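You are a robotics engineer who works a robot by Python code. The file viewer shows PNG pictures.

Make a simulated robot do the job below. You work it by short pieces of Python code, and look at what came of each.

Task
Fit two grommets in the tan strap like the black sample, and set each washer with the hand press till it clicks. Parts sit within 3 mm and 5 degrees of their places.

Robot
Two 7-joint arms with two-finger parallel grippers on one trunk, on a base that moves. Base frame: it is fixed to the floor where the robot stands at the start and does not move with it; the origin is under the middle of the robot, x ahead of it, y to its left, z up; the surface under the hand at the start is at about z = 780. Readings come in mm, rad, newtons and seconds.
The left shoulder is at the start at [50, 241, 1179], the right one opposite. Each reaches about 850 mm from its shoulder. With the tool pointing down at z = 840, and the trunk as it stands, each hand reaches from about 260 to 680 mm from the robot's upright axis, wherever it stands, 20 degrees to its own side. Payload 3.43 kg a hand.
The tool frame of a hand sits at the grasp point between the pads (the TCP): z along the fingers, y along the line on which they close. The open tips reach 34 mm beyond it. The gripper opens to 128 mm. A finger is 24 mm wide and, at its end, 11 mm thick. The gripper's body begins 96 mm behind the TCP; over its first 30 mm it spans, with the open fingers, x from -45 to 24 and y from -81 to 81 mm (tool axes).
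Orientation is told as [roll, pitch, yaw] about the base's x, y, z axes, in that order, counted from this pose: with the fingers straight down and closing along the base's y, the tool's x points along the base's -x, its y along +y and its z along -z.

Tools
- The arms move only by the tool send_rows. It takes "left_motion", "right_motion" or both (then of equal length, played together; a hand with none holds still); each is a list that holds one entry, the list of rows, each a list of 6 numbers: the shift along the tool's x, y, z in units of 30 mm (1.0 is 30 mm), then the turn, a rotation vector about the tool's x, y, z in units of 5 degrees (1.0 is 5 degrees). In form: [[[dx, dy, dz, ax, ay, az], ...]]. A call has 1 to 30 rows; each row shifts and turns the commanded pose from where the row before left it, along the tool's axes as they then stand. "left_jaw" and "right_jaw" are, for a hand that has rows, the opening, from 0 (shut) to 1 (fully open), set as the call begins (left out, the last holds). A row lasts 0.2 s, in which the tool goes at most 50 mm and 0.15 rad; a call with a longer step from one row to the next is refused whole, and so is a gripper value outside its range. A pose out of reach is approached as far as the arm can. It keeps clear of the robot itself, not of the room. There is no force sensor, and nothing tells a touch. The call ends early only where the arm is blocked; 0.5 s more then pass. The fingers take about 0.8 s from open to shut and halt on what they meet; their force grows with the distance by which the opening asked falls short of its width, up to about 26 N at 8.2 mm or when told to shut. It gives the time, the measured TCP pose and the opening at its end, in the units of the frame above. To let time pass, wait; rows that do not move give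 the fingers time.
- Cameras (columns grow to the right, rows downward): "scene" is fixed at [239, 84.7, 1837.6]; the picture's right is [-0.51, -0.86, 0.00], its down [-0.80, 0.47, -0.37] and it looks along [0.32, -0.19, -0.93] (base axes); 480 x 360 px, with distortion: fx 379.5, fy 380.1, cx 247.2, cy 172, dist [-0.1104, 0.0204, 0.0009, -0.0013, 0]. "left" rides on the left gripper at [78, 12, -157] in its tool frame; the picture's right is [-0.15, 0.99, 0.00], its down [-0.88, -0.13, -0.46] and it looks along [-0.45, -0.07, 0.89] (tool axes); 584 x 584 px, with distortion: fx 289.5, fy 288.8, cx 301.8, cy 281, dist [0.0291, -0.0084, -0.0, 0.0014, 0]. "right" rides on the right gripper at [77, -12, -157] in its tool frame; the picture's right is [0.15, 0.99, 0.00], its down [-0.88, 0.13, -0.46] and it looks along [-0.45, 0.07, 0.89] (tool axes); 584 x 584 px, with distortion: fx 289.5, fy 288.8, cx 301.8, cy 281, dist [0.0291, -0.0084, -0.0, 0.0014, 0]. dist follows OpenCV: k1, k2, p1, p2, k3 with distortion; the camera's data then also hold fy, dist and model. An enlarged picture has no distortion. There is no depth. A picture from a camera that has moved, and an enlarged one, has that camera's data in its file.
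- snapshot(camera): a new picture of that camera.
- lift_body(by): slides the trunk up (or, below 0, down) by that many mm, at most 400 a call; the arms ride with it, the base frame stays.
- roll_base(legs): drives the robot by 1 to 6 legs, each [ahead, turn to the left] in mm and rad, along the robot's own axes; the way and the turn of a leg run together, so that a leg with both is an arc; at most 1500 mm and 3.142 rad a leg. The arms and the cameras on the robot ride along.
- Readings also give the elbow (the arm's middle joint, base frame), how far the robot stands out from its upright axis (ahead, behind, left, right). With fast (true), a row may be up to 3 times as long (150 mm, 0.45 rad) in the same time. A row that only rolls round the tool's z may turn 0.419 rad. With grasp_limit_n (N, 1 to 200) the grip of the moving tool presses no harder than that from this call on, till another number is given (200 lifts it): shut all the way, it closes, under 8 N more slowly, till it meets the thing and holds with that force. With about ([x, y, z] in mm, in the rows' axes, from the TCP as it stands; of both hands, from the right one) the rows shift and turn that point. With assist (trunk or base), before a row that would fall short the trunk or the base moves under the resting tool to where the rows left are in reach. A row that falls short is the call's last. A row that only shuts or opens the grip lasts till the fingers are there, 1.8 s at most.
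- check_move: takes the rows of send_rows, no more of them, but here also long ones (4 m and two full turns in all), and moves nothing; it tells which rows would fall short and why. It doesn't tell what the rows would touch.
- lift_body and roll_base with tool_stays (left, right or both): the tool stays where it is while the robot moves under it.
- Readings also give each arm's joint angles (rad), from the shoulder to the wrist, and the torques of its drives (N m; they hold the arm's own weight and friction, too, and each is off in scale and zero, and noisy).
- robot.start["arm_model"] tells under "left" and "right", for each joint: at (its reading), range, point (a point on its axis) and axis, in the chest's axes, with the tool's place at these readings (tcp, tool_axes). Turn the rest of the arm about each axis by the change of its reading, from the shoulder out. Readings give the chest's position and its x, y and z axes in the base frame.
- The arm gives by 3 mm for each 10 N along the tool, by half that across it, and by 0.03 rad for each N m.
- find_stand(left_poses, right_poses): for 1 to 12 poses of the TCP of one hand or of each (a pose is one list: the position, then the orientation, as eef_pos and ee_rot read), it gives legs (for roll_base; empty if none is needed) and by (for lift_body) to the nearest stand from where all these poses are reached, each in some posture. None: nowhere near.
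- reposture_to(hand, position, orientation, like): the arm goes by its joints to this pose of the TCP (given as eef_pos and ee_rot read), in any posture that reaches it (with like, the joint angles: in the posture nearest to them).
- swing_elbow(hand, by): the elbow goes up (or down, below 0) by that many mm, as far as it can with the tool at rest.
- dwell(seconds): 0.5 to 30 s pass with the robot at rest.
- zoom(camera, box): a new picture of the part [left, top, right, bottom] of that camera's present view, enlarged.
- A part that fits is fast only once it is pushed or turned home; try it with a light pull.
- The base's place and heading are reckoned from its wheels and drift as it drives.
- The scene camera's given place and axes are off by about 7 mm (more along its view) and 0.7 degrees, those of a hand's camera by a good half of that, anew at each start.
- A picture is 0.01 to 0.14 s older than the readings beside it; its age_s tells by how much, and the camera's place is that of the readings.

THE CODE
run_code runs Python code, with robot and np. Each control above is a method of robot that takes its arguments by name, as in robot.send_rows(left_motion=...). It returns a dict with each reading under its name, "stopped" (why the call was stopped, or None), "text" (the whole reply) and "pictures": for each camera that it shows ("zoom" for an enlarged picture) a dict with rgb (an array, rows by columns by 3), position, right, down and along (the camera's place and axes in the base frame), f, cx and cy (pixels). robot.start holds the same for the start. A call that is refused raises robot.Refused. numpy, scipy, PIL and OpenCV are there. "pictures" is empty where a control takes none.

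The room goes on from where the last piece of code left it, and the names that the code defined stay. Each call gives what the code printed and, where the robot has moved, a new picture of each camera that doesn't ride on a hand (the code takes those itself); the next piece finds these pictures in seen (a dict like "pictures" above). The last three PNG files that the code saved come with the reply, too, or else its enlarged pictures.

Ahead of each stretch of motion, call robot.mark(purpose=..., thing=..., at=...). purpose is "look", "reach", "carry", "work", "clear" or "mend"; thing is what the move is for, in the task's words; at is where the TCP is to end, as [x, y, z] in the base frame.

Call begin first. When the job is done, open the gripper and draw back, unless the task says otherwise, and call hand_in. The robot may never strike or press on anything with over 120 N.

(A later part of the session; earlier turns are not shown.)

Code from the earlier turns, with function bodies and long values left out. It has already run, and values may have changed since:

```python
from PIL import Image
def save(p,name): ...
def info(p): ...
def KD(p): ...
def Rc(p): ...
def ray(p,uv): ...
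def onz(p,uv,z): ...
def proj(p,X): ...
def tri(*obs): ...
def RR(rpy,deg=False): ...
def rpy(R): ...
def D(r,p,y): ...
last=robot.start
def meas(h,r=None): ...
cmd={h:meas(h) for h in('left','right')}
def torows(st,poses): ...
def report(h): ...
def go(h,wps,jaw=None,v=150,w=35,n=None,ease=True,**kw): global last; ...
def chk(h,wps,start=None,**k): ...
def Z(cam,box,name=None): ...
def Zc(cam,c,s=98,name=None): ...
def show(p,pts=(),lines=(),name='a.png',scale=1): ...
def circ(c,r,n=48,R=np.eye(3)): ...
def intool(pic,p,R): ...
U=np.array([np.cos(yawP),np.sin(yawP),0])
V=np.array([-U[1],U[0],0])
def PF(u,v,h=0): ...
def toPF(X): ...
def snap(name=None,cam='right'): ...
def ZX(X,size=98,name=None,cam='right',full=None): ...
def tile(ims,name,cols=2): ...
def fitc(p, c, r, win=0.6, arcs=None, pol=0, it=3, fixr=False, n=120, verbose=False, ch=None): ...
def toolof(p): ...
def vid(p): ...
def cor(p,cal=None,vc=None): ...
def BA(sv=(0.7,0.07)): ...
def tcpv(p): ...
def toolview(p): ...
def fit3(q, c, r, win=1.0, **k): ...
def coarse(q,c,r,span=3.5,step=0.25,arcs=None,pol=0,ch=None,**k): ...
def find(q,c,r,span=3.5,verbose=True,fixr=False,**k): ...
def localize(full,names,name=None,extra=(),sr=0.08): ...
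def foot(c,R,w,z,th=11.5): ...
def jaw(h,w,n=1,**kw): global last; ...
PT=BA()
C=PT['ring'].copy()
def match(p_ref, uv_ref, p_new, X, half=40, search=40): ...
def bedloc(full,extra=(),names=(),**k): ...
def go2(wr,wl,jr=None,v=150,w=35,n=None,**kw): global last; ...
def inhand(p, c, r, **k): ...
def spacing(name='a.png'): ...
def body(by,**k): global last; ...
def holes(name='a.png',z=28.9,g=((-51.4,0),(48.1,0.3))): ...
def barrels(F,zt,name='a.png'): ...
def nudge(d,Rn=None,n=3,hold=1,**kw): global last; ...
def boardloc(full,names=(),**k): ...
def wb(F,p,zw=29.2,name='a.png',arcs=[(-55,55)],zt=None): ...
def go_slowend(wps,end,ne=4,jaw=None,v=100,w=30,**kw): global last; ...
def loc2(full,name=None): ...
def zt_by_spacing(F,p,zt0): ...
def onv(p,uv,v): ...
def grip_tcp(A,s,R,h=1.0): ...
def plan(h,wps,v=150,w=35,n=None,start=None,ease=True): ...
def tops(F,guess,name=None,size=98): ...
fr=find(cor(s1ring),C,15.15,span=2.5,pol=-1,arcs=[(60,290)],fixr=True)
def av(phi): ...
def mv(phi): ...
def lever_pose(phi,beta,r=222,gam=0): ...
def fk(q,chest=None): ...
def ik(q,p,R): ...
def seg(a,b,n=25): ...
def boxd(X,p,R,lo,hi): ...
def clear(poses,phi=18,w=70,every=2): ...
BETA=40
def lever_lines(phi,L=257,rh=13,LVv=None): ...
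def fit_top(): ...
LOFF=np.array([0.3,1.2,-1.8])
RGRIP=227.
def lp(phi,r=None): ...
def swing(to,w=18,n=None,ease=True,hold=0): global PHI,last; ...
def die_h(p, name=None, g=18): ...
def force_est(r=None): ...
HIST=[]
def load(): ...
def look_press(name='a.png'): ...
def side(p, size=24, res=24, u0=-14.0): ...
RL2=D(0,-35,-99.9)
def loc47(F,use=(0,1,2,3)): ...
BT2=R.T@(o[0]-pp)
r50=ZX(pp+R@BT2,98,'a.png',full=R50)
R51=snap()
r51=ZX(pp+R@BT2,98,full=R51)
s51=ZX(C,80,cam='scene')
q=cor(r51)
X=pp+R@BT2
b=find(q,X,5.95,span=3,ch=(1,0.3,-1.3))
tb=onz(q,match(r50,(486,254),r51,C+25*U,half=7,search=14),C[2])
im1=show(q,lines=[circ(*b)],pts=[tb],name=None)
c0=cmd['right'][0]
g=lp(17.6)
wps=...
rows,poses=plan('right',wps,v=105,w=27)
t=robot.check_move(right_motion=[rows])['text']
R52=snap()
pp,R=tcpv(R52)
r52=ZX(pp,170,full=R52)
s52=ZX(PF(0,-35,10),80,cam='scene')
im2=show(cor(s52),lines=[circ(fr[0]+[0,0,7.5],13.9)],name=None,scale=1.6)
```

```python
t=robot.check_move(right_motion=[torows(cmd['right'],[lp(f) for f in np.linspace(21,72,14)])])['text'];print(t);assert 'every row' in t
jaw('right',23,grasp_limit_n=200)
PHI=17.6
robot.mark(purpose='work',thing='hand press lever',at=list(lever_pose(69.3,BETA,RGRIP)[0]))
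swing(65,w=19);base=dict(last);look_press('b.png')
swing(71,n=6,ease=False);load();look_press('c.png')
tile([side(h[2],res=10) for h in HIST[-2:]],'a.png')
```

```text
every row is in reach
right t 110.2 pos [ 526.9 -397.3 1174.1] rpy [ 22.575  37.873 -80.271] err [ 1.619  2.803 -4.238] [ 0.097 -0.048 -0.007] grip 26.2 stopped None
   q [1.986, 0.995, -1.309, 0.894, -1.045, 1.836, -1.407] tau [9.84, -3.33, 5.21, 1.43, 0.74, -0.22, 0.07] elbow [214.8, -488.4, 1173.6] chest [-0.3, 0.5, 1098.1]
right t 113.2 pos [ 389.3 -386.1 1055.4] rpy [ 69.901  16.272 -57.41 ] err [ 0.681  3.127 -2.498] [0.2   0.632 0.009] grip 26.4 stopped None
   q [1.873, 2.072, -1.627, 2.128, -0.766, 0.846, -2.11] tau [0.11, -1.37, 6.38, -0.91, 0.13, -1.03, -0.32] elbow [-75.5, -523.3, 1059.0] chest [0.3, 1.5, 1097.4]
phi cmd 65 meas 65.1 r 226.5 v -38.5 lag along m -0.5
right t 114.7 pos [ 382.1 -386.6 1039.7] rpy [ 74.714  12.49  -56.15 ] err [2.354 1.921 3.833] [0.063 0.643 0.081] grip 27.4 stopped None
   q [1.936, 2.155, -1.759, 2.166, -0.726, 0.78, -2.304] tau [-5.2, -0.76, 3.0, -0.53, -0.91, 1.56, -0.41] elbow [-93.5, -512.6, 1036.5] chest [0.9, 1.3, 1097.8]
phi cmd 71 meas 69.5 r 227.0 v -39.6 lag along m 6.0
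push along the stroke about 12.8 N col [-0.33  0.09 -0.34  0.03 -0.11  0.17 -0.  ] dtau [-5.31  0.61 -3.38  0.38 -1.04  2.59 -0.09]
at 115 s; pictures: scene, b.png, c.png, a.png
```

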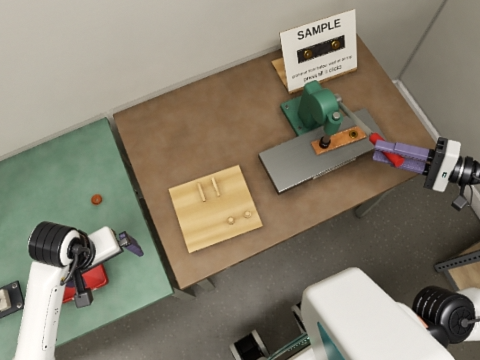

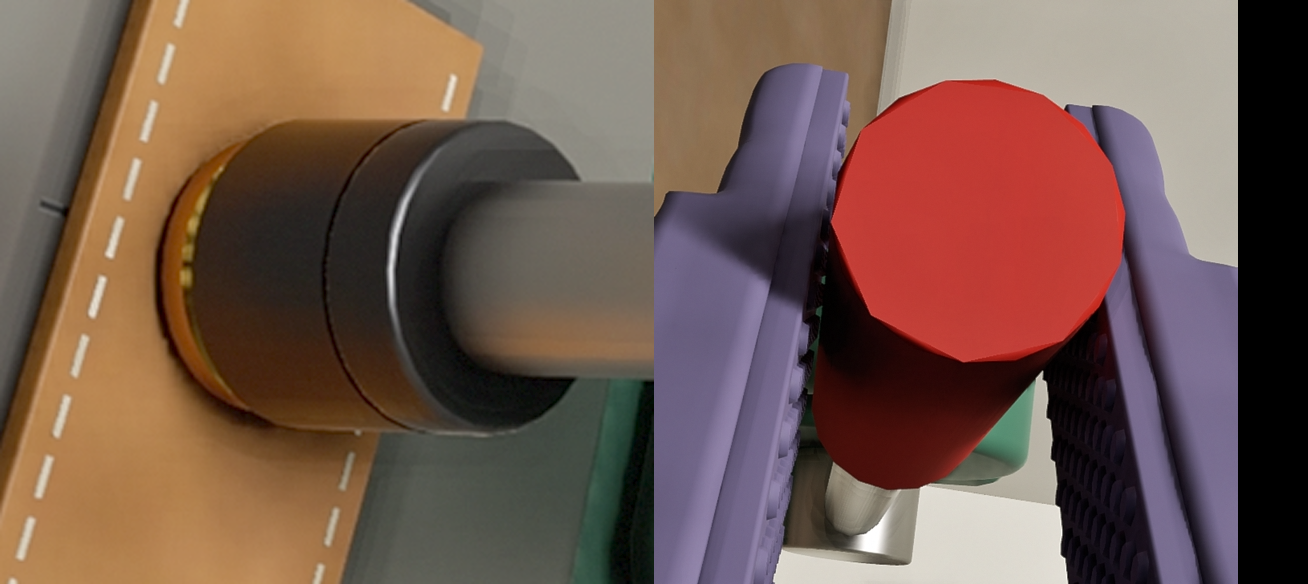

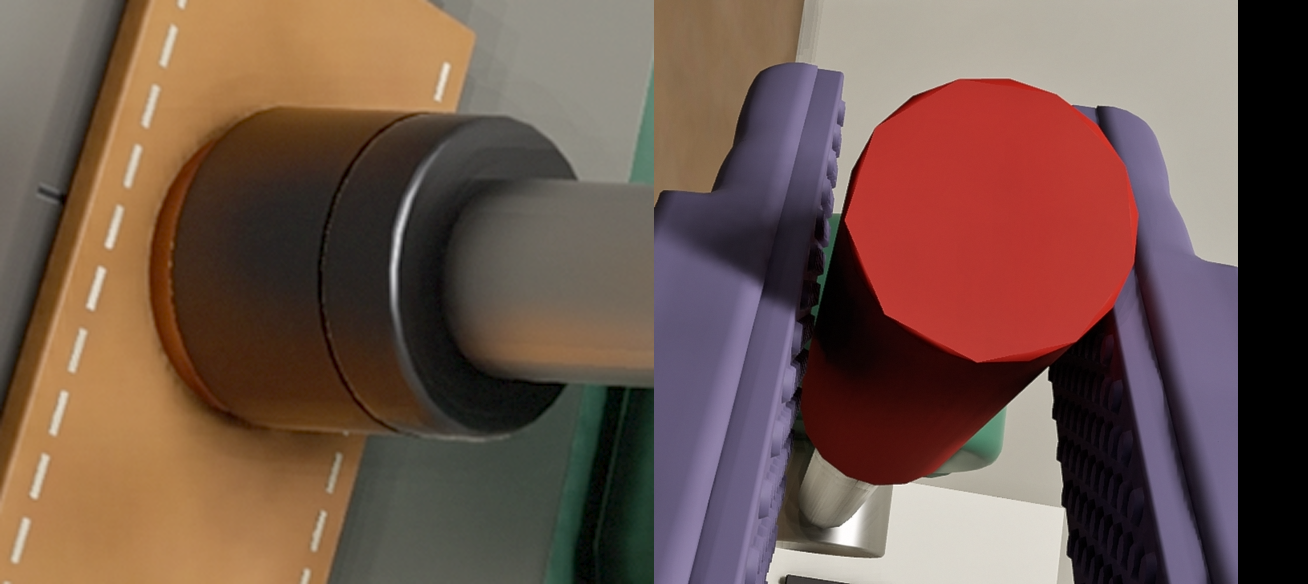

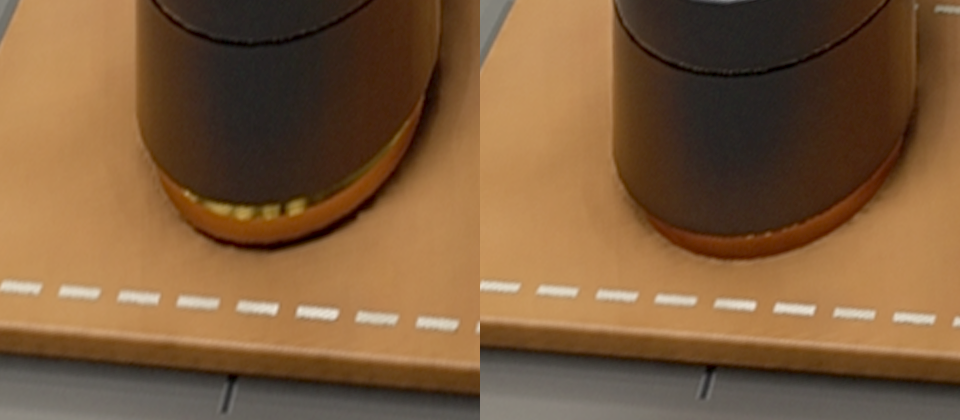

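```python
robot.mark(purpose='work',thing='hand press lever',at=list(lever_pose(17.8,BETA,RGRIP)[0]))
swing(17.9,w=20)
s53=ZX(PF(0,-35,10),80,'a.png',cam='scene');q=cor(s53)
hA=find(q,PF(-8,-99,7),7.5,span=3,pol=1)[0];print(toPF(hA),hA-fr[0])
dirS=np.degrees(np.arctan2(*(fr[0]-hA)[:2]));print(dirS)
SM2=C+(hA-fr[0])/2;RL3=D(0,35,-90-dirS);SDn=np.array([np.sin(np.radians(dirS)),np.cos(np.radians(dirS)),0])
t5=np.array([SM2[0],SM2[1],C[2]+0.8])-1.3*SDn-RL3@[-12,0,34];print(t5,toPF(t5))
off=np.array([0.6,1.8,-1.8]);tg=t5-off;g=lp(17.9)
wps=[(g[0]-50*V+10*av(18),g[1]),(PF(-25,-120,300),lever_pose(12,38)[1]),(PF(-12,-105,130),D(-2,36,-98)),(tg+[0,-8,24],RL3)]
rows,poses=plan('right',wps,v=105,w=27);more=[(tg,RL3),(tg+[0,0,14],RL3)];clear(poses+more,every=2,w=64);print(robot.check_move(right_motion=[rows+torows(poses[-1],more)])['text'])
```

```text
right t 118.0 pos [ 525.2 -398.9 1176.1] rpy [ 23.147  37.758 -79.641] err [ 1.048  1.113 -1.875] [ 0.086 -0.214  0.273] grip 26.0 stopped None
   q [1.953, 0.998, -1.246, 0.902, -1.077, 1.85, -1.407] tau [10.56, -4.05, 4.57, 1.55, 0.81, -0.07, -0.03] elbow [217.0, -492.4, 1174.8] chest [0.1, 0.9, 1100.2]
phi cmd 17.9 meas 17.7 r 226.7 v -40.5 lag along m 0.7
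  c [ 530.406 -459.197  817.163] r 7.265 inl 50 / 120
[  -7.045 -100.221    7.   ] [-16.282 -99.109   7.   ]
9.329370694329002
[ 535.46  -420.231  845.697] [ -5.098 -60.978  35.534]
0 [ 522. -414. 1183.] q [ 1.98  0.98 -1.25  0.82 -1.1   1.9  -1.45] elb [ 220. -487. 1182.] fore-lever 152 fore-ram 291 hand 63 body 75 cam 116 fing 17 | body-ram 229
2 [ 518. -444. 1187.] q [ 2.03  0.94 -1.27  0.64 -1.15  1.98 -1.56] elb [ 226. -479. 1194.] fore-lever 168 fore-ram 298 hand 90 body 100 cam 137 fing 21 | body-ram 251
4 [ 514. -464. 1171.] q [ 2.02  0.93 -1.29  0.56 -1.17  2.01 -1.64] elb [ 227. -478. 1193.] fore-lever 172 fore-ram 297 hand 102 body 109 cam 138 fing 30 | body-ram 254
6 [ 511. -477. 1116.] q [ 1.91  1.   -1.31  0.64 -1.16  1.98 -1.65] elb [ 221. -491. 1167.] fore-lever 166 fore-ram 282 hand 100 body 107 cam 103 fing 36 | body-ram 222
8 [ 512. -476. 1066.] q [ 1.81  1.03 -1.32  0.7  -1.13  1.93 -1.64] elb [ 220. -496. 1146.] fore-lever 154 fore-ram 260 hand 98 body 105 cam 71 fing 35 | body-ram 185
10 [ 517. -473. 1014.] q [ 1.7   1.02 -1.35  0.68 -1.12  1.9  -1.64] elb [ 228. -493. 1129.] fore-lever 142 fore-ram 229 hand 94 body 100 cam 58 fing 33 | body-ram 150
12 [ 522. -467.  965.] q [ 1.61  0.99 -1.37  0.66 -1.1   1.85 -1.65] elb [ 236. -489. 1111.] fore-lever 136 fore-ram 200 hand 89 body 94 cam 51 fing 32 | body-ram 126
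14 [ 527. -460.  925.] q [ 1.52  1.   -1.38  0.7  -1.08  1.76 -1.65] elb [ 235. -490. 1095.] fore-lever 130 fore-ram 179 hand 82 body 86 cam 42 fing 48 | body-ram 113
16 [ 531. -444.  893.] q [ 1.45  1.03 -1.38  0.82 -1.06  1.64 -1.61] elb [ 226. -495. 1082.] fore-lever 118 fore-ram 158 hand 69 body 71 cam 26 fing 54 | body-ram 96
18 [ 535. -430.  871.] q [ 1.39  1.05 -1.38  0.91 -1.05  1.54 -1.57] elb [ 219. -499. 1074.] fore-lever 105 fore-ram 140 hand 58 body 57 cam 15 fing 55 | body-ram 81
20 [ 535. -422.  861.] q [ 1.37  1.05 -1.38  0.94 -1.05  1.51 -1.56] elb [ 218. -500. 1070.] fore-lever 98 fore-ram 131 hand 53 body 50 cam 12 fing 54 | body-ram 74
every row is in reach
at 118 s; pictures: scene, a.png
```

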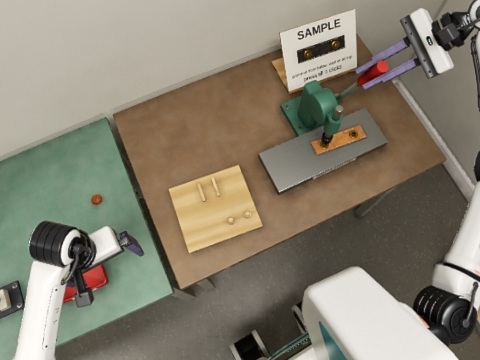

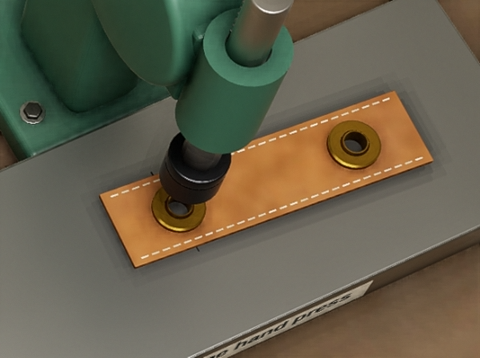

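```python
RL3=D(0,43,-90-dirS)
t5=np.array([SM2[0],SM2[1],C[2]+0.7])-0.5*SDn-RL3@[-12,0,34];tg=t5-off
wps=[(g[0]-48*V-4*av(18),g[1]),(PF(-35,-108,280),lever_pose(16,41)[1]),(PF(-18,-100,130),lever_pose(6,42,gam=-3)[1]),(tg+[0,-7,24],RL3)]
rows,poses=plan('right',wps,v=100,w=27);more=[(tg,RL3),(tg+[0,0,14],RL3)];clear(poses+more,every=2,w=64);print(robot.check_move(right_motion=[rows+torows(poses[-1],more)])['text'])
```

```text
0 [ 524. -414. 1178.] q [ 1.97  0.99 -1.25  0.83 -1.1   1.89 -1.45] elb [ 220. -488. 1179.] fore-lever 150 fore-ram 288 hand 60 body 71 cam 111 fing 17 | body-ram 224
2 [ 522. -444. 1175.] q [ 2.    0.95 -1.27  0.67 -1.14  1.95 -1.57] elb [ 225. -482. 1187.] fore-lever 163 fore-ram 293 hand 84 body 92 cam 127 fing 21 | body-ram 241
4 [ 516. -457. 1157.] q [ 1.96  1.   -1.27  0.7  -1.12  1.94 -1.59] elb [ 217. -492. 1175.] fore-lever 170 fore-ram 295 hand 91 body 97 cam 124 fing 22 | body-ram 238
6 [ 503. -464. 1106.] q [ 1.83  1.14 -1.26  0.88 -1.05  1.86 -1.59] elb [ 191. -514. 1143.] fore-lever 173 fore-ram 288 hand 95 body 99 cam 98 fing 23 | body-ram 209
8 [ 503. -464. 1057.] q [ 1.71  1.19 -1.28  0.95 -1.01  1.78 -1.62] elb [ 180. -521. 1124.] fore-lever 166 fore-ram 268 hand 99 body 99 cam 75 fing 23 | body-ram 176
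10 [ 509. -463. 1008.] q [ 1.61  1.19 -1.31  0.95 -0.98  1.71 -1.65] elb [ 182. -522. 1110.] fore-lever 162 fore-ram 241 hand 99 body 99 cam 69 fing 23 | body-ram 146
12 [ 516. -460.  962.] q [ 1.52  1.16 -1.34  0.91 -0.95  1.67 -1.68] elb [ 191. -517. 1098.] fore-lever 160 fore-ram 216 hand 98 body 97 cam 66 fing 25 | body-ram 127
14 [ 523. -455.  922.] q [ 1.45  1.12 -1.36  0.85 -0.93  1.63 -1.7 ] elb [ 203. -510. 1086.] fore-lever 155 fore-ram 196 hand 94 body 93 cam 61 fing 43 | body-ram 119
16 [ 529. -443.  892.] q [ 1.4   1.07 -1.38  0.81 -0.91  1.6  -1.7 ] elb [ 215. -502. 1075.] fore-lever 144 fore-ram 177 hand 84 body 82 cam 50 fing 56 | body-ram 107
18 [ 534. -433.  870.] q [ 1.36  1.03 -1.39  0.77 -0.9   1.58 -1.69] elb [ 224. -495. 1067.] fore-lever 135 fore-ram 163 hand 76 body 73 cam 40 fing 64 | body-ram 97
20 [ 534. -426.  860.] q [ 1.34  1.03 -1.39  0.8  -0.9   1.55 -1.69] elb [ 222. -496. 1063.] fore-lever 129 fore-ram 156 hand 71 body 67 cam 35 fing 66 | body-ram 90
every row is in reach
at 118 s; pictures: scene
```

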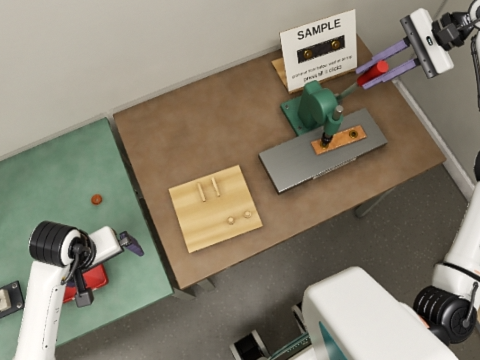

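```python
robot.mark(purpose='clear',thing='hand press lever',at=list(meas('right')[0]))
jaw('right',64)
robot.mark(purpose='reach',thing='tan strap',at=list(t5))
go_slowend(wps,(tg+[0,0,10],RL3),ne=3,v=100,w=27)
R54=snap('b.png');pp,R=tcpv(R54);r54=ZX(SM2,180,'a.png',full=R54)
```

```text
right t 118.7 pos [ 524.8 -397.9 1176. ] rpy [ 23.147  37.643 -79.641] err [ 0.648  2.113 -1.975] [-0.026 -0.234  0.273] grip 63.9 stopped None
   q [1.953, 1.0, -1.246, 0.911, -1.075, 1.847, -1.401] tau [9.87, -2.89, 4.89, 1.24, 0.66, -0.35, -0.07] elbow [219.2, -489.9, 1174.7] chest [0.2, 1.1, 1100.1]
right t 123.5 pos [ 534.1 -424.5  853.3] rpy [ -0.057  43.201 -99.294] err [-0.121  1.419 -2.413] [0.205 0.009 0.075] grip 63.9 stopped None
   q [1.316, 1.026, -1.374, 0.805, -0.899, 1.541, -1.695] tau [10.85, 3.4, 5.51, 0.97, 0.82, 0.16, -0.01] elbow [220.6, -495.5, 1059.2] chest [0.2, 1.1, 1099.6]
at 123 s; pictures: scene, b.png, a.png
```

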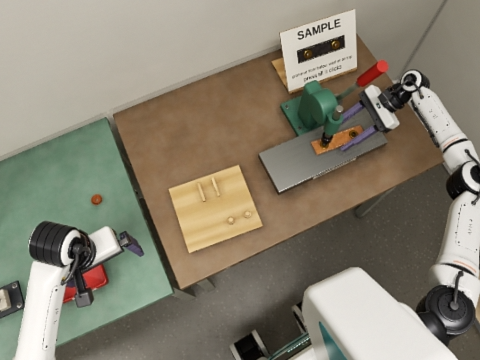

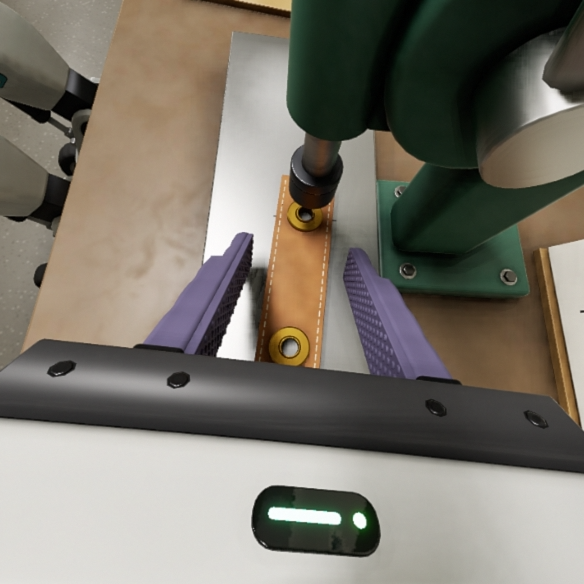

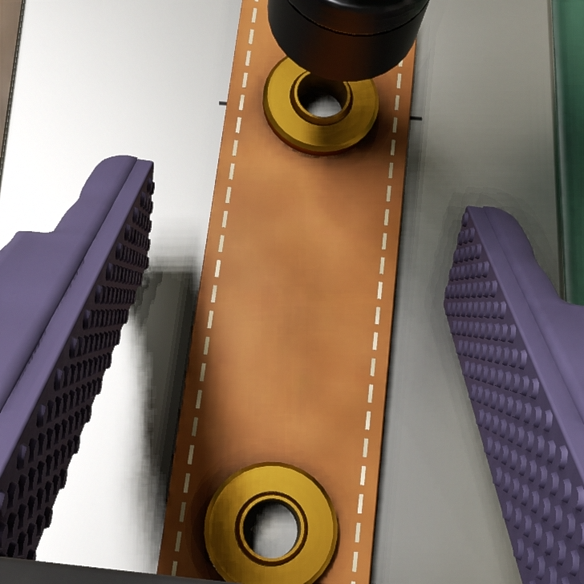

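```python
def both(F,zb=819.7,name='a.png',g=None):
    o=[];ims=[]
    for X,arcs in zip(g or (C,C-99.8*SDn),([(150,390)],None)):
        X=np.array([X[0],X[1],zb]);p=ZX(X,98,full=F);f=find(cor(p),X,5.95,span=3,pol=1,arcs=arcs);o.append(f[0]);ims.append(show(cor(p),lines=[circ(*f)],name=None))
    tile(ims,name);print('barrels',toPF(o[0]),toPF(o[1]),np.linalg.norm(o[0]-o[1]));return o
a=ZX(PT['bedFL'],98,full=R54);show(cor(a),pts=[PT['bedFL']],name='b.png')
print('ticks',toPF(onz(cor(r54),(219,103),C[2])),toPF(onz(cor(r54),(422,119),C[2])))
o=both(R54);print(tcpv(R54)[0],toPF(pp+R@[-12,0,34]),[R.T@(x-pp) for x in o])
```

```text
ticks [-22.689  -2.025   0.   ] [27.119 -2.464  0.   ]
  c [ 546.462 -362.771  819.7  ] r 5.937 inl 55 / 80
  c [ 530.277 -461.226  819.7  ] r 5.953 inl 102 / 120
barrels [ 1.311 -2.825  9.537] [  -7.012 -102.254    9.537] 99.7760969445719
[ 535.646 -424.244  852.768] [ -3.429 -50.524   9.587] [array([22.944,  0.8  , 66.801]), array([-49.875,   0.684,  -1.41 ])]
at 123 s; pictures: b.png, a.png
```

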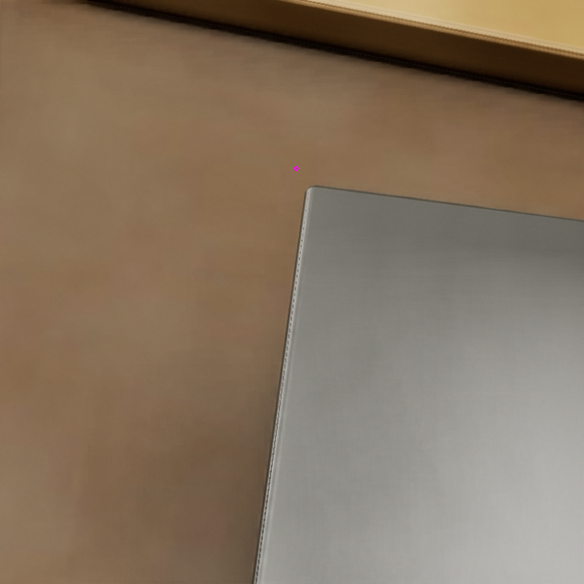

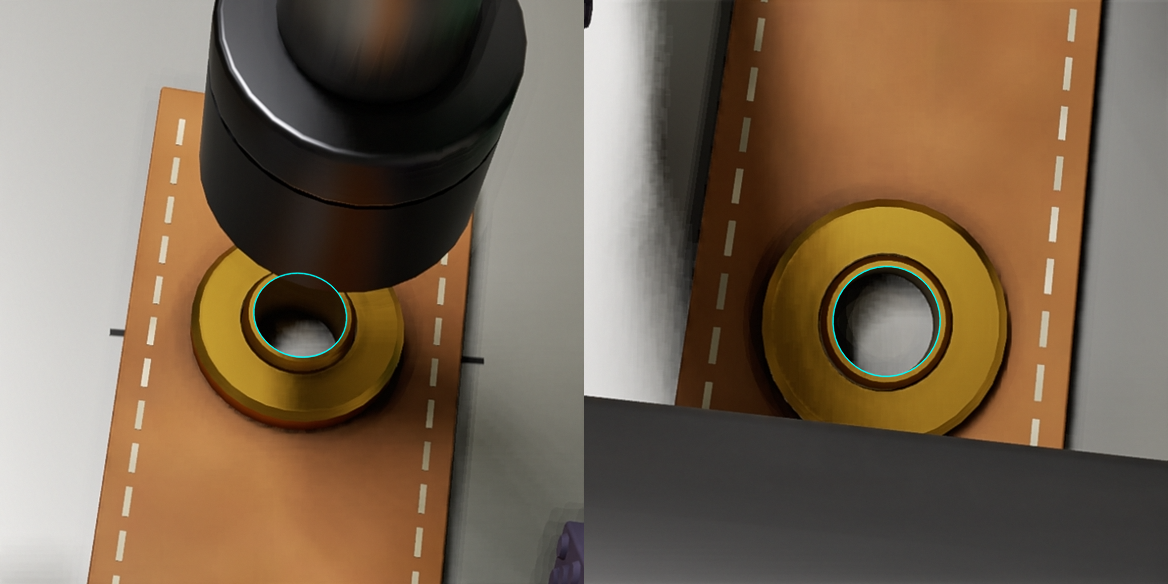

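```python
nudge(R@[0,0.5,0]+[0,0,-9.6]-2.0*SDn,hold=0)
R55=snap();pp,R=tcpv(R55);o=both(R55,g=o);cam=cor(R55)['position'];k=99.78/np.linalg.norm(o[0]-o[1]);dz=(cam[2]-819.7)*(k-1)
cn=toPF(pp+R@[-12,0,34]);print('corner',cn,'height by spacing',cn[2]+dz,'mid',toPF((o[0]+o[1])/2),[R.T@(x-pp) for x in o])
```

```text
right t 124.3 pos [ 534.4 -426.1  844.7] rpy [ -0.057  43.201 -99.294] err [ 0.01   1.873 -1.413] [0.205 0.009 0.075] grip 63.9 stopped None
   q [1.299, 1.016, -1.374, 0.782, -0.895, 1.538, -1.716] tau [10.76, 3.76, 5.32, 0.8, 0.83, 0.18, -0.03] elbow [222.8, -496.6, 1054.9] chest [0.2, 1.1, 1099.6]
  c [ 544.559 -363.106  819.7  ] r 5.940 inl 55 / 80
  c [ 528.568 -461.514  819.7  ] r 5.949 inl 101 / 120
barrels [-0.559 -3.31   9.537] [  -8.694 -102.677    9.537] 99.69908839542579
corner [ -5.07  -52.79    0.566] height by spacing 0.7171363965079571 mid [ -4.626 -52.993   9.537] [array([30.401,  0.463, 61.405]), array([-42.382,   0.436,  -6.732])]
at 124 s; pictures: scene, a.png
```

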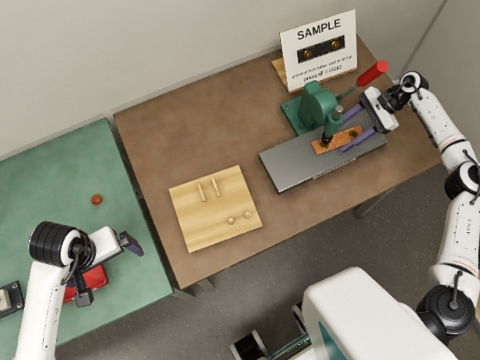

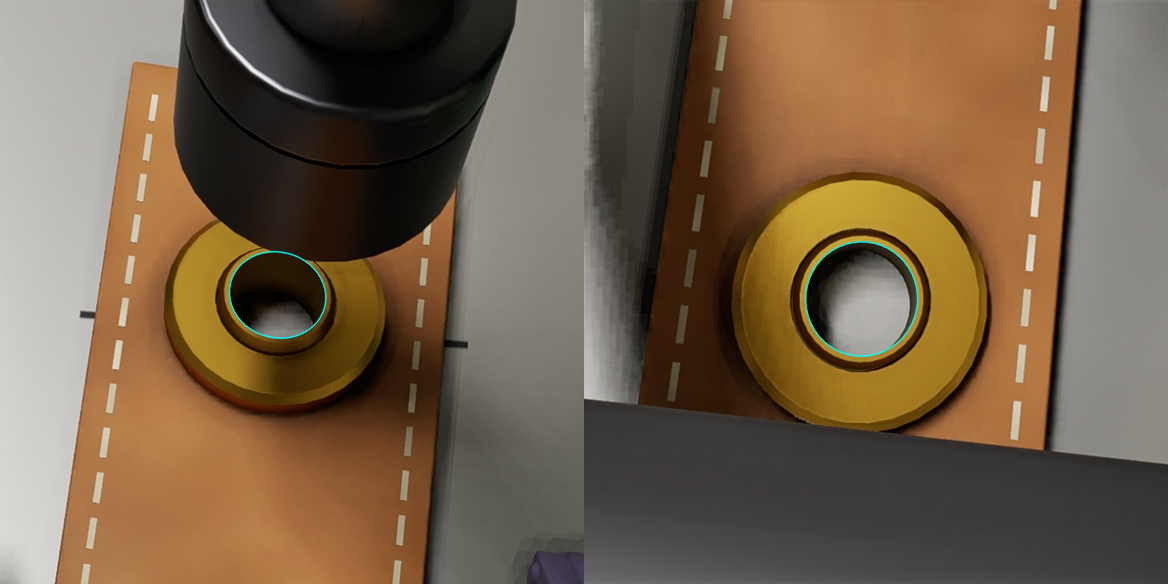

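```python
jaw('right',0,grasp_limit_n=24)
R56=snap();pp56,R=tcpv(R56);TB=[R.T@(x-pp56) for x in o];before=[ZX(pp56+R@t,98,full=R56) for t in TB]
robot.mark(purpose='work',thing='tan strap',at=list(pp56+[0,0,12]))
go('right',[(cmd['right'][0]+[0,0,12.5],RL3)],n=4)
R57=snap();pp,R=tcpv(R57);after=[ZX(pp+R@t,98,full=R57) for t in TB];tile(before+after,'a.png')
s57=ZX(PF(0,-45,15),80,cam='scene');Image.fromarray(show(cor(s57),name=None,scale=2)).save('b.png')
```

```text
right t 125.5 pos [ 534.4 -426.2  844.5] rpy [ -0.057  43.201 -99.408] err [ 0.01   1.773 -1.613] [ 0.205  0.009 -0.04 ] grip 42.9 stopped None
   q [1.299, 1.016, -1.374, 0.782, -0.895, 1.536, -1.716] tau [10.95, 3.02, 5.4, 0.63, 0.82, 0.27, -0.06] elbow [222.8, -496.6, 1054.9] chest [0.2, 1.1, 1099.6]
right t 126.7 pos [ 534.5 -427.1  856.8] rpy [  0.057  43.201 -99.408] err [ 0.11   0.873 -1.813] [ 0.192 -0.074 -0.118] grip 42.9 stopped None
   q [1.323, 1.023, -1.368, 0.792, -0.904, 1.553, -1.695] tau [11.65, 3.16, 5.52, 0.18, 0.91, 0.3, -0.08] elbow [224.4, -497.5, 1058.9] chest [0.2, 1.1, 1099.6]
at 127 s; pictures: scene, a.png, b.png
```

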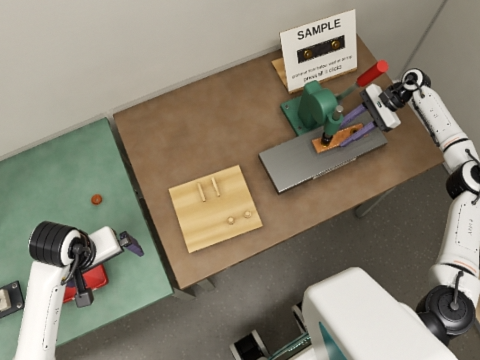

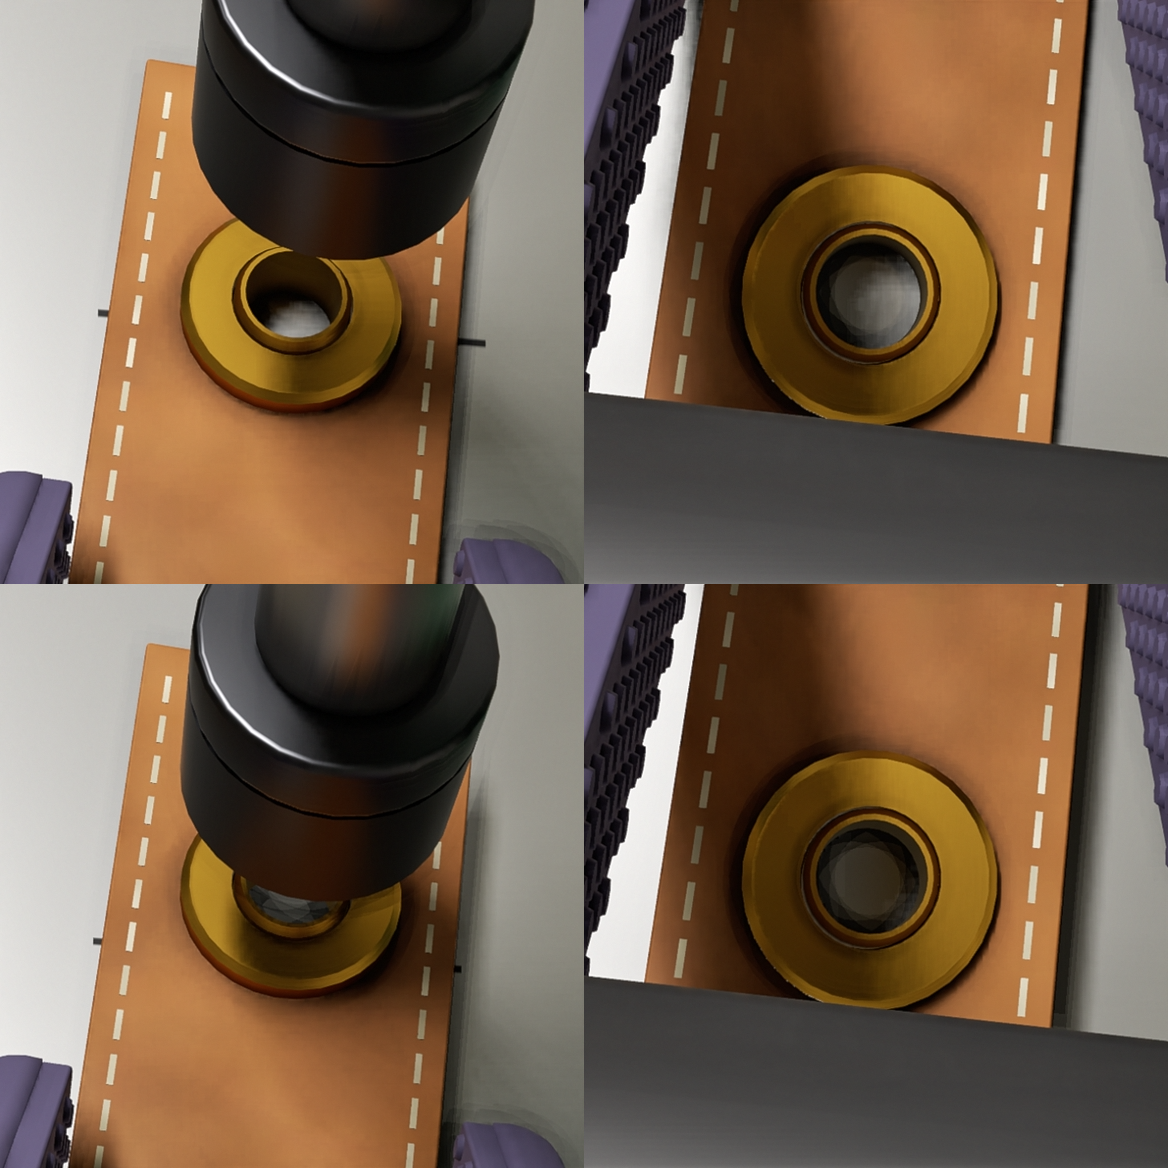

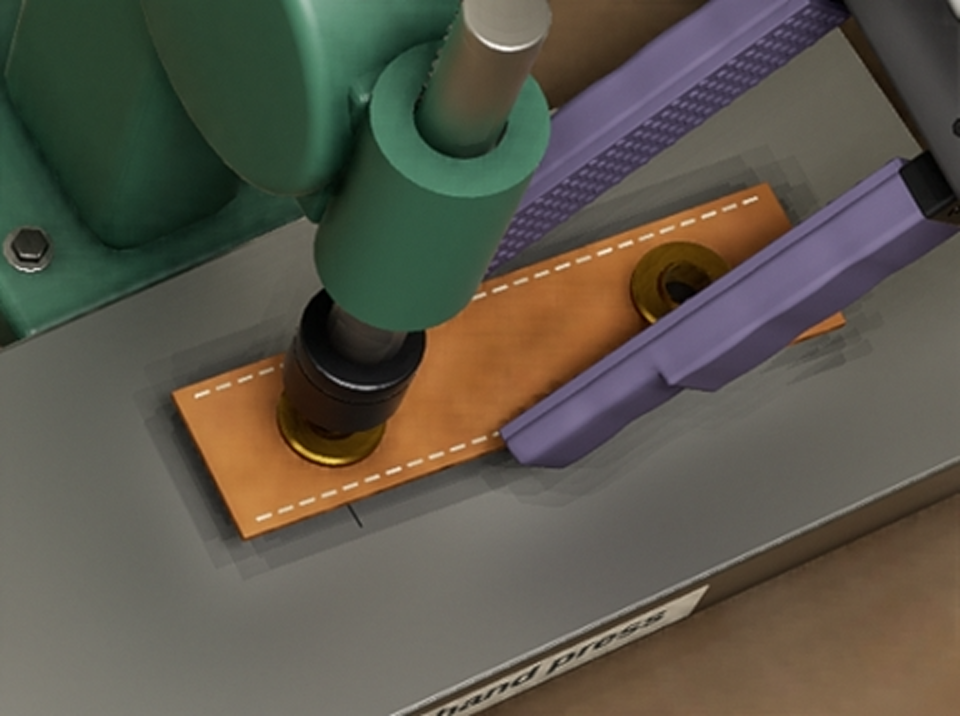

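```python
robot.mark(purpose='carry',thing='tan strap',at=list(pp56))
go('right',[(cmd['right'][0]+[0,0,-12.6],RL3)],n=5)
c0=cmd['right'][0]
wps=[(c0+[0,-16,30],RL3),(PF(-130,-130,170),RL3)]
rows,poses=plan('right',wps,v=100);clear(poses,every=3,w=72);t=robot.check_move(right_motion=[rows])['text'];print(t);assert 'every row' in t
robot.mark(purpose='clear',thing='tan strap',at=list(wps[-1][0]))
jaw('right',72)
R58=snap();fin=[ZX(x,98,full=R58) for x in o]
go('right',wps,v=100)
R59=snap();r59=ZX(SM2,170,full=R59);tile(fin+[r59,R59],'a.png')
s59=ZX(PF(0,-45,15),80,cam='scene');Image.fromarray(show(cor(s59),name=None,scale=2)).save('b.png')
```

```text
right t 128.1 pos [ 536.5 -426.4  844.2] rpy [  0.057  43.201 -99.294] err [ 2.11   1.573 -1.813] [ 0.192 -0.074 -0.003] grip 42.9 stopped None
   q [1.297, 1.007, -1.367, 0.766, -0.901, 1.541, -1.721] tau [10.75, 3.4, 4.98, 1.05, 0.65, 0.1, -0.07] elbow [225.4, -491.7, 1053.7] chest [0.1, 1.2, 1099.7]
0 [ 534. -434.  857.] q [ 1.33  1.01 -1.37  0.75 -0.91  1.58 -1.72] elb [ 226. -493. 1060.] fore-lever 137 fore-ram 162 hand 78 body 75 cam 43 fing 74 | body-ram 98
3 [ 529. -454.  900.] q [ 1.42  1.03 -1.36  0.7  -0.94  1.68 -1.7 ] elb [ 226. -495. 1077.] fore-lever 152 fore-ram 185 hand 93 body 94 cam 59 fing 59 | body-ram 119
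6 [ 484. -472.  947.] q [ 1.48  1.21 -1.35  0.91 -0.93  1.74 -1.61] elb [ 178. -523. 1093.] fore-lever 182 fore-ram 230 hand 123 body 118 cam 88 fing 61 | body-ram 144
9 [ 421. -479.  976.] q [ 1.5   1.43 -1.32  1.18 -0.89  1.75 -1.52] elb [ 113. -544. 1100.] fore-lever 210 fore-ram 270 hand 160 body 139 cam 125 fing 107 | body-ram 166
10 [ 405. -479.  980.] q [ 1.51  1.48 -1.32  1.24 -0.87  1.75 -1.51] elb [  97. -547. 1102.] fore-lever 217 fore-ram 279 hand 170 body 146 cam 135 fing 119 | body-ram 172
every row is in reach
right t 129.0 pos [ 535.  -426.4  843.1] rpy [  0.115  43.201 -99.179] err [ 0.61   1.573 -2.913] [ 0.185 -0.115  0.072] grip 71.6 stopped None
   q [1.295, 1.011, -1.367, 0.771, -0.899, 1.538, -1.721] tau [10.97, 3.7, 5.18, 0.64, 0.82, 0.24, 0.03] elbow [225.8, -491.7, 1052.7] chest [0.2, 1.1, 1099.6]
right t 131.6 pos [ 406.  -477.1  979.7] rpy [  0.172  43.201 -99.179] err [ 0.524  2.028 -0.463] [ 0.178 -0.156  0.033] grip 71.6 stopped None
   q [1.457, 1.48, -1.269, 1.255, -0.873, 1.744, -1.503] tau [5.4, 1.67, 6.59, 0.11, 0.89, 0.17, -0.12] elbow [97.4, -548.9, 1103.4] chest [0.2, 1.1, 1099.6]
at 132 s; pictures: scene, a.png, b.png
```

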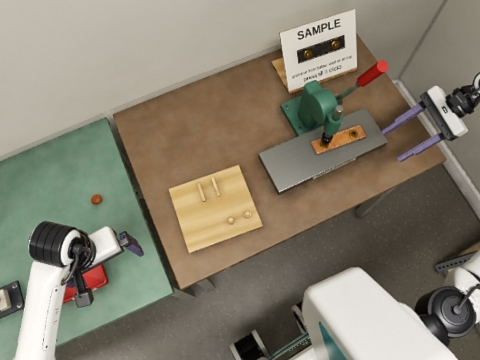

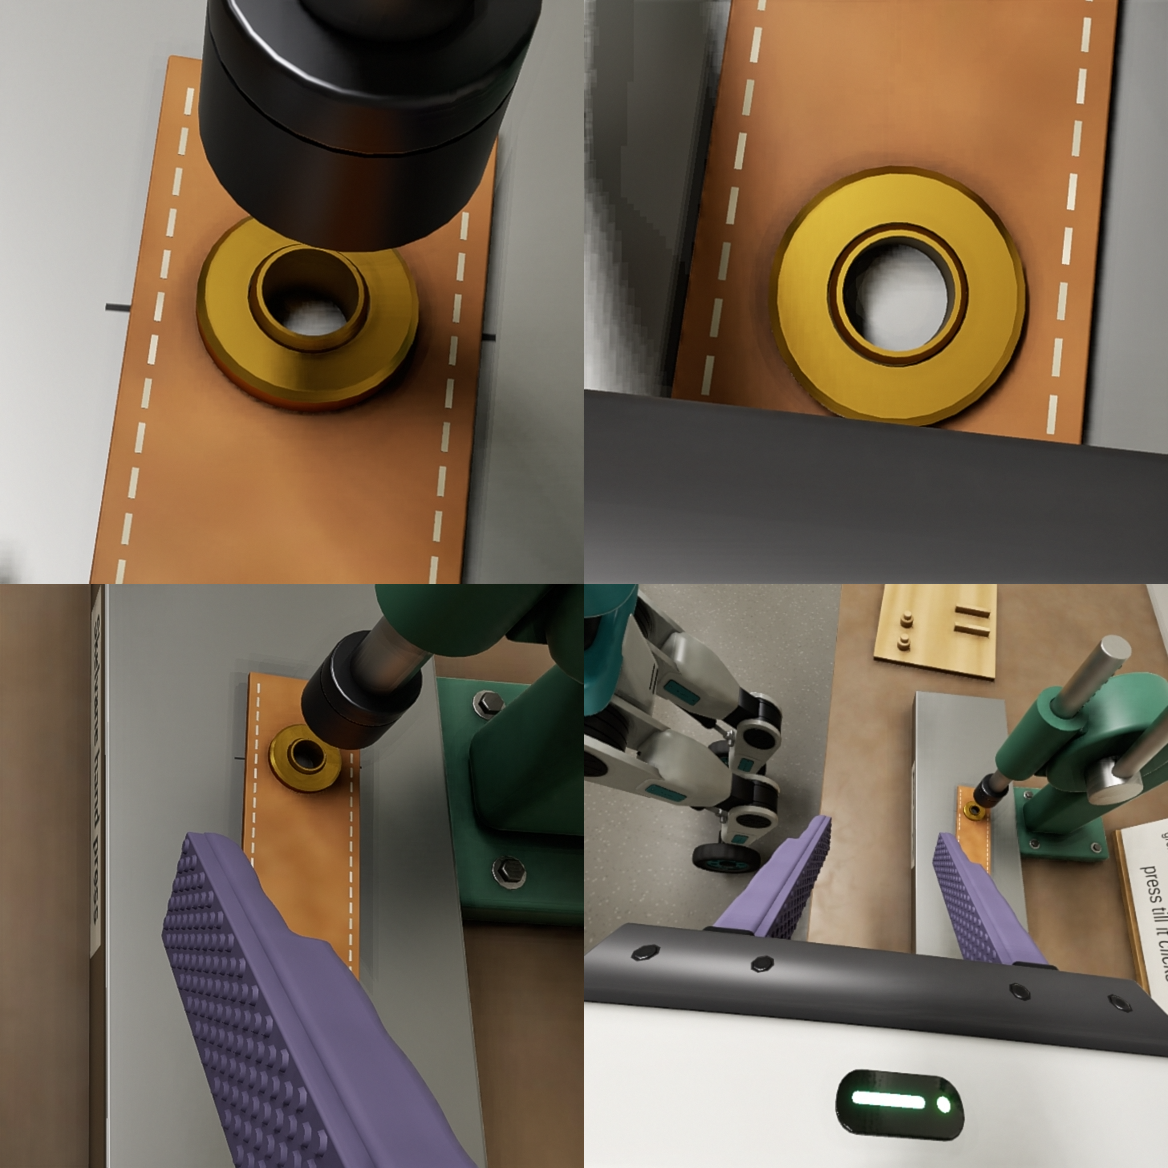

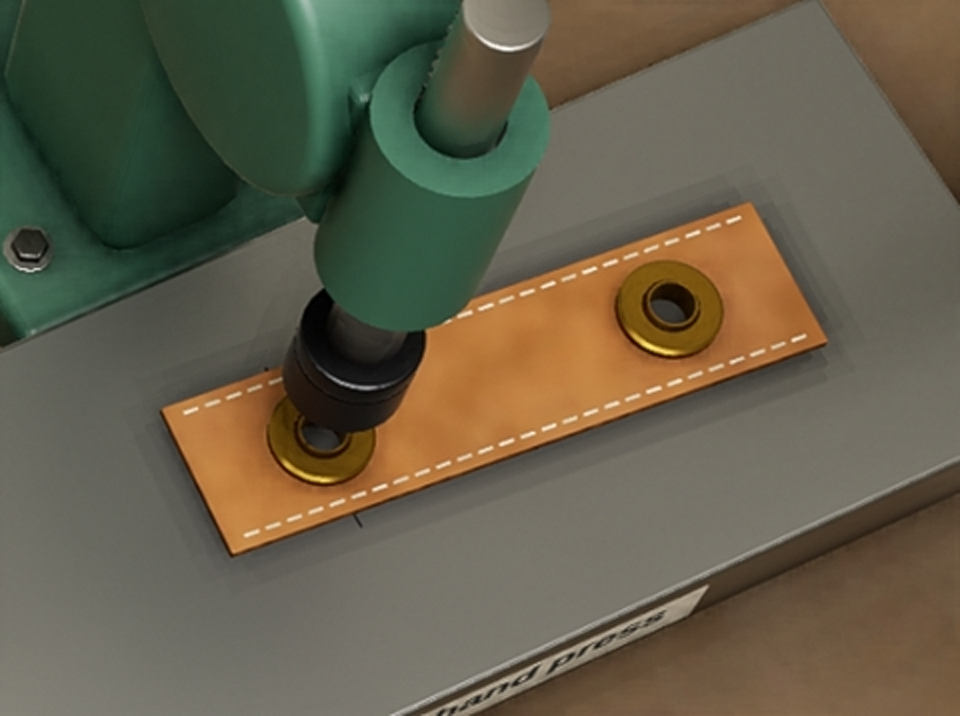

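Request:
hand_in()

```text
Handed in.
```

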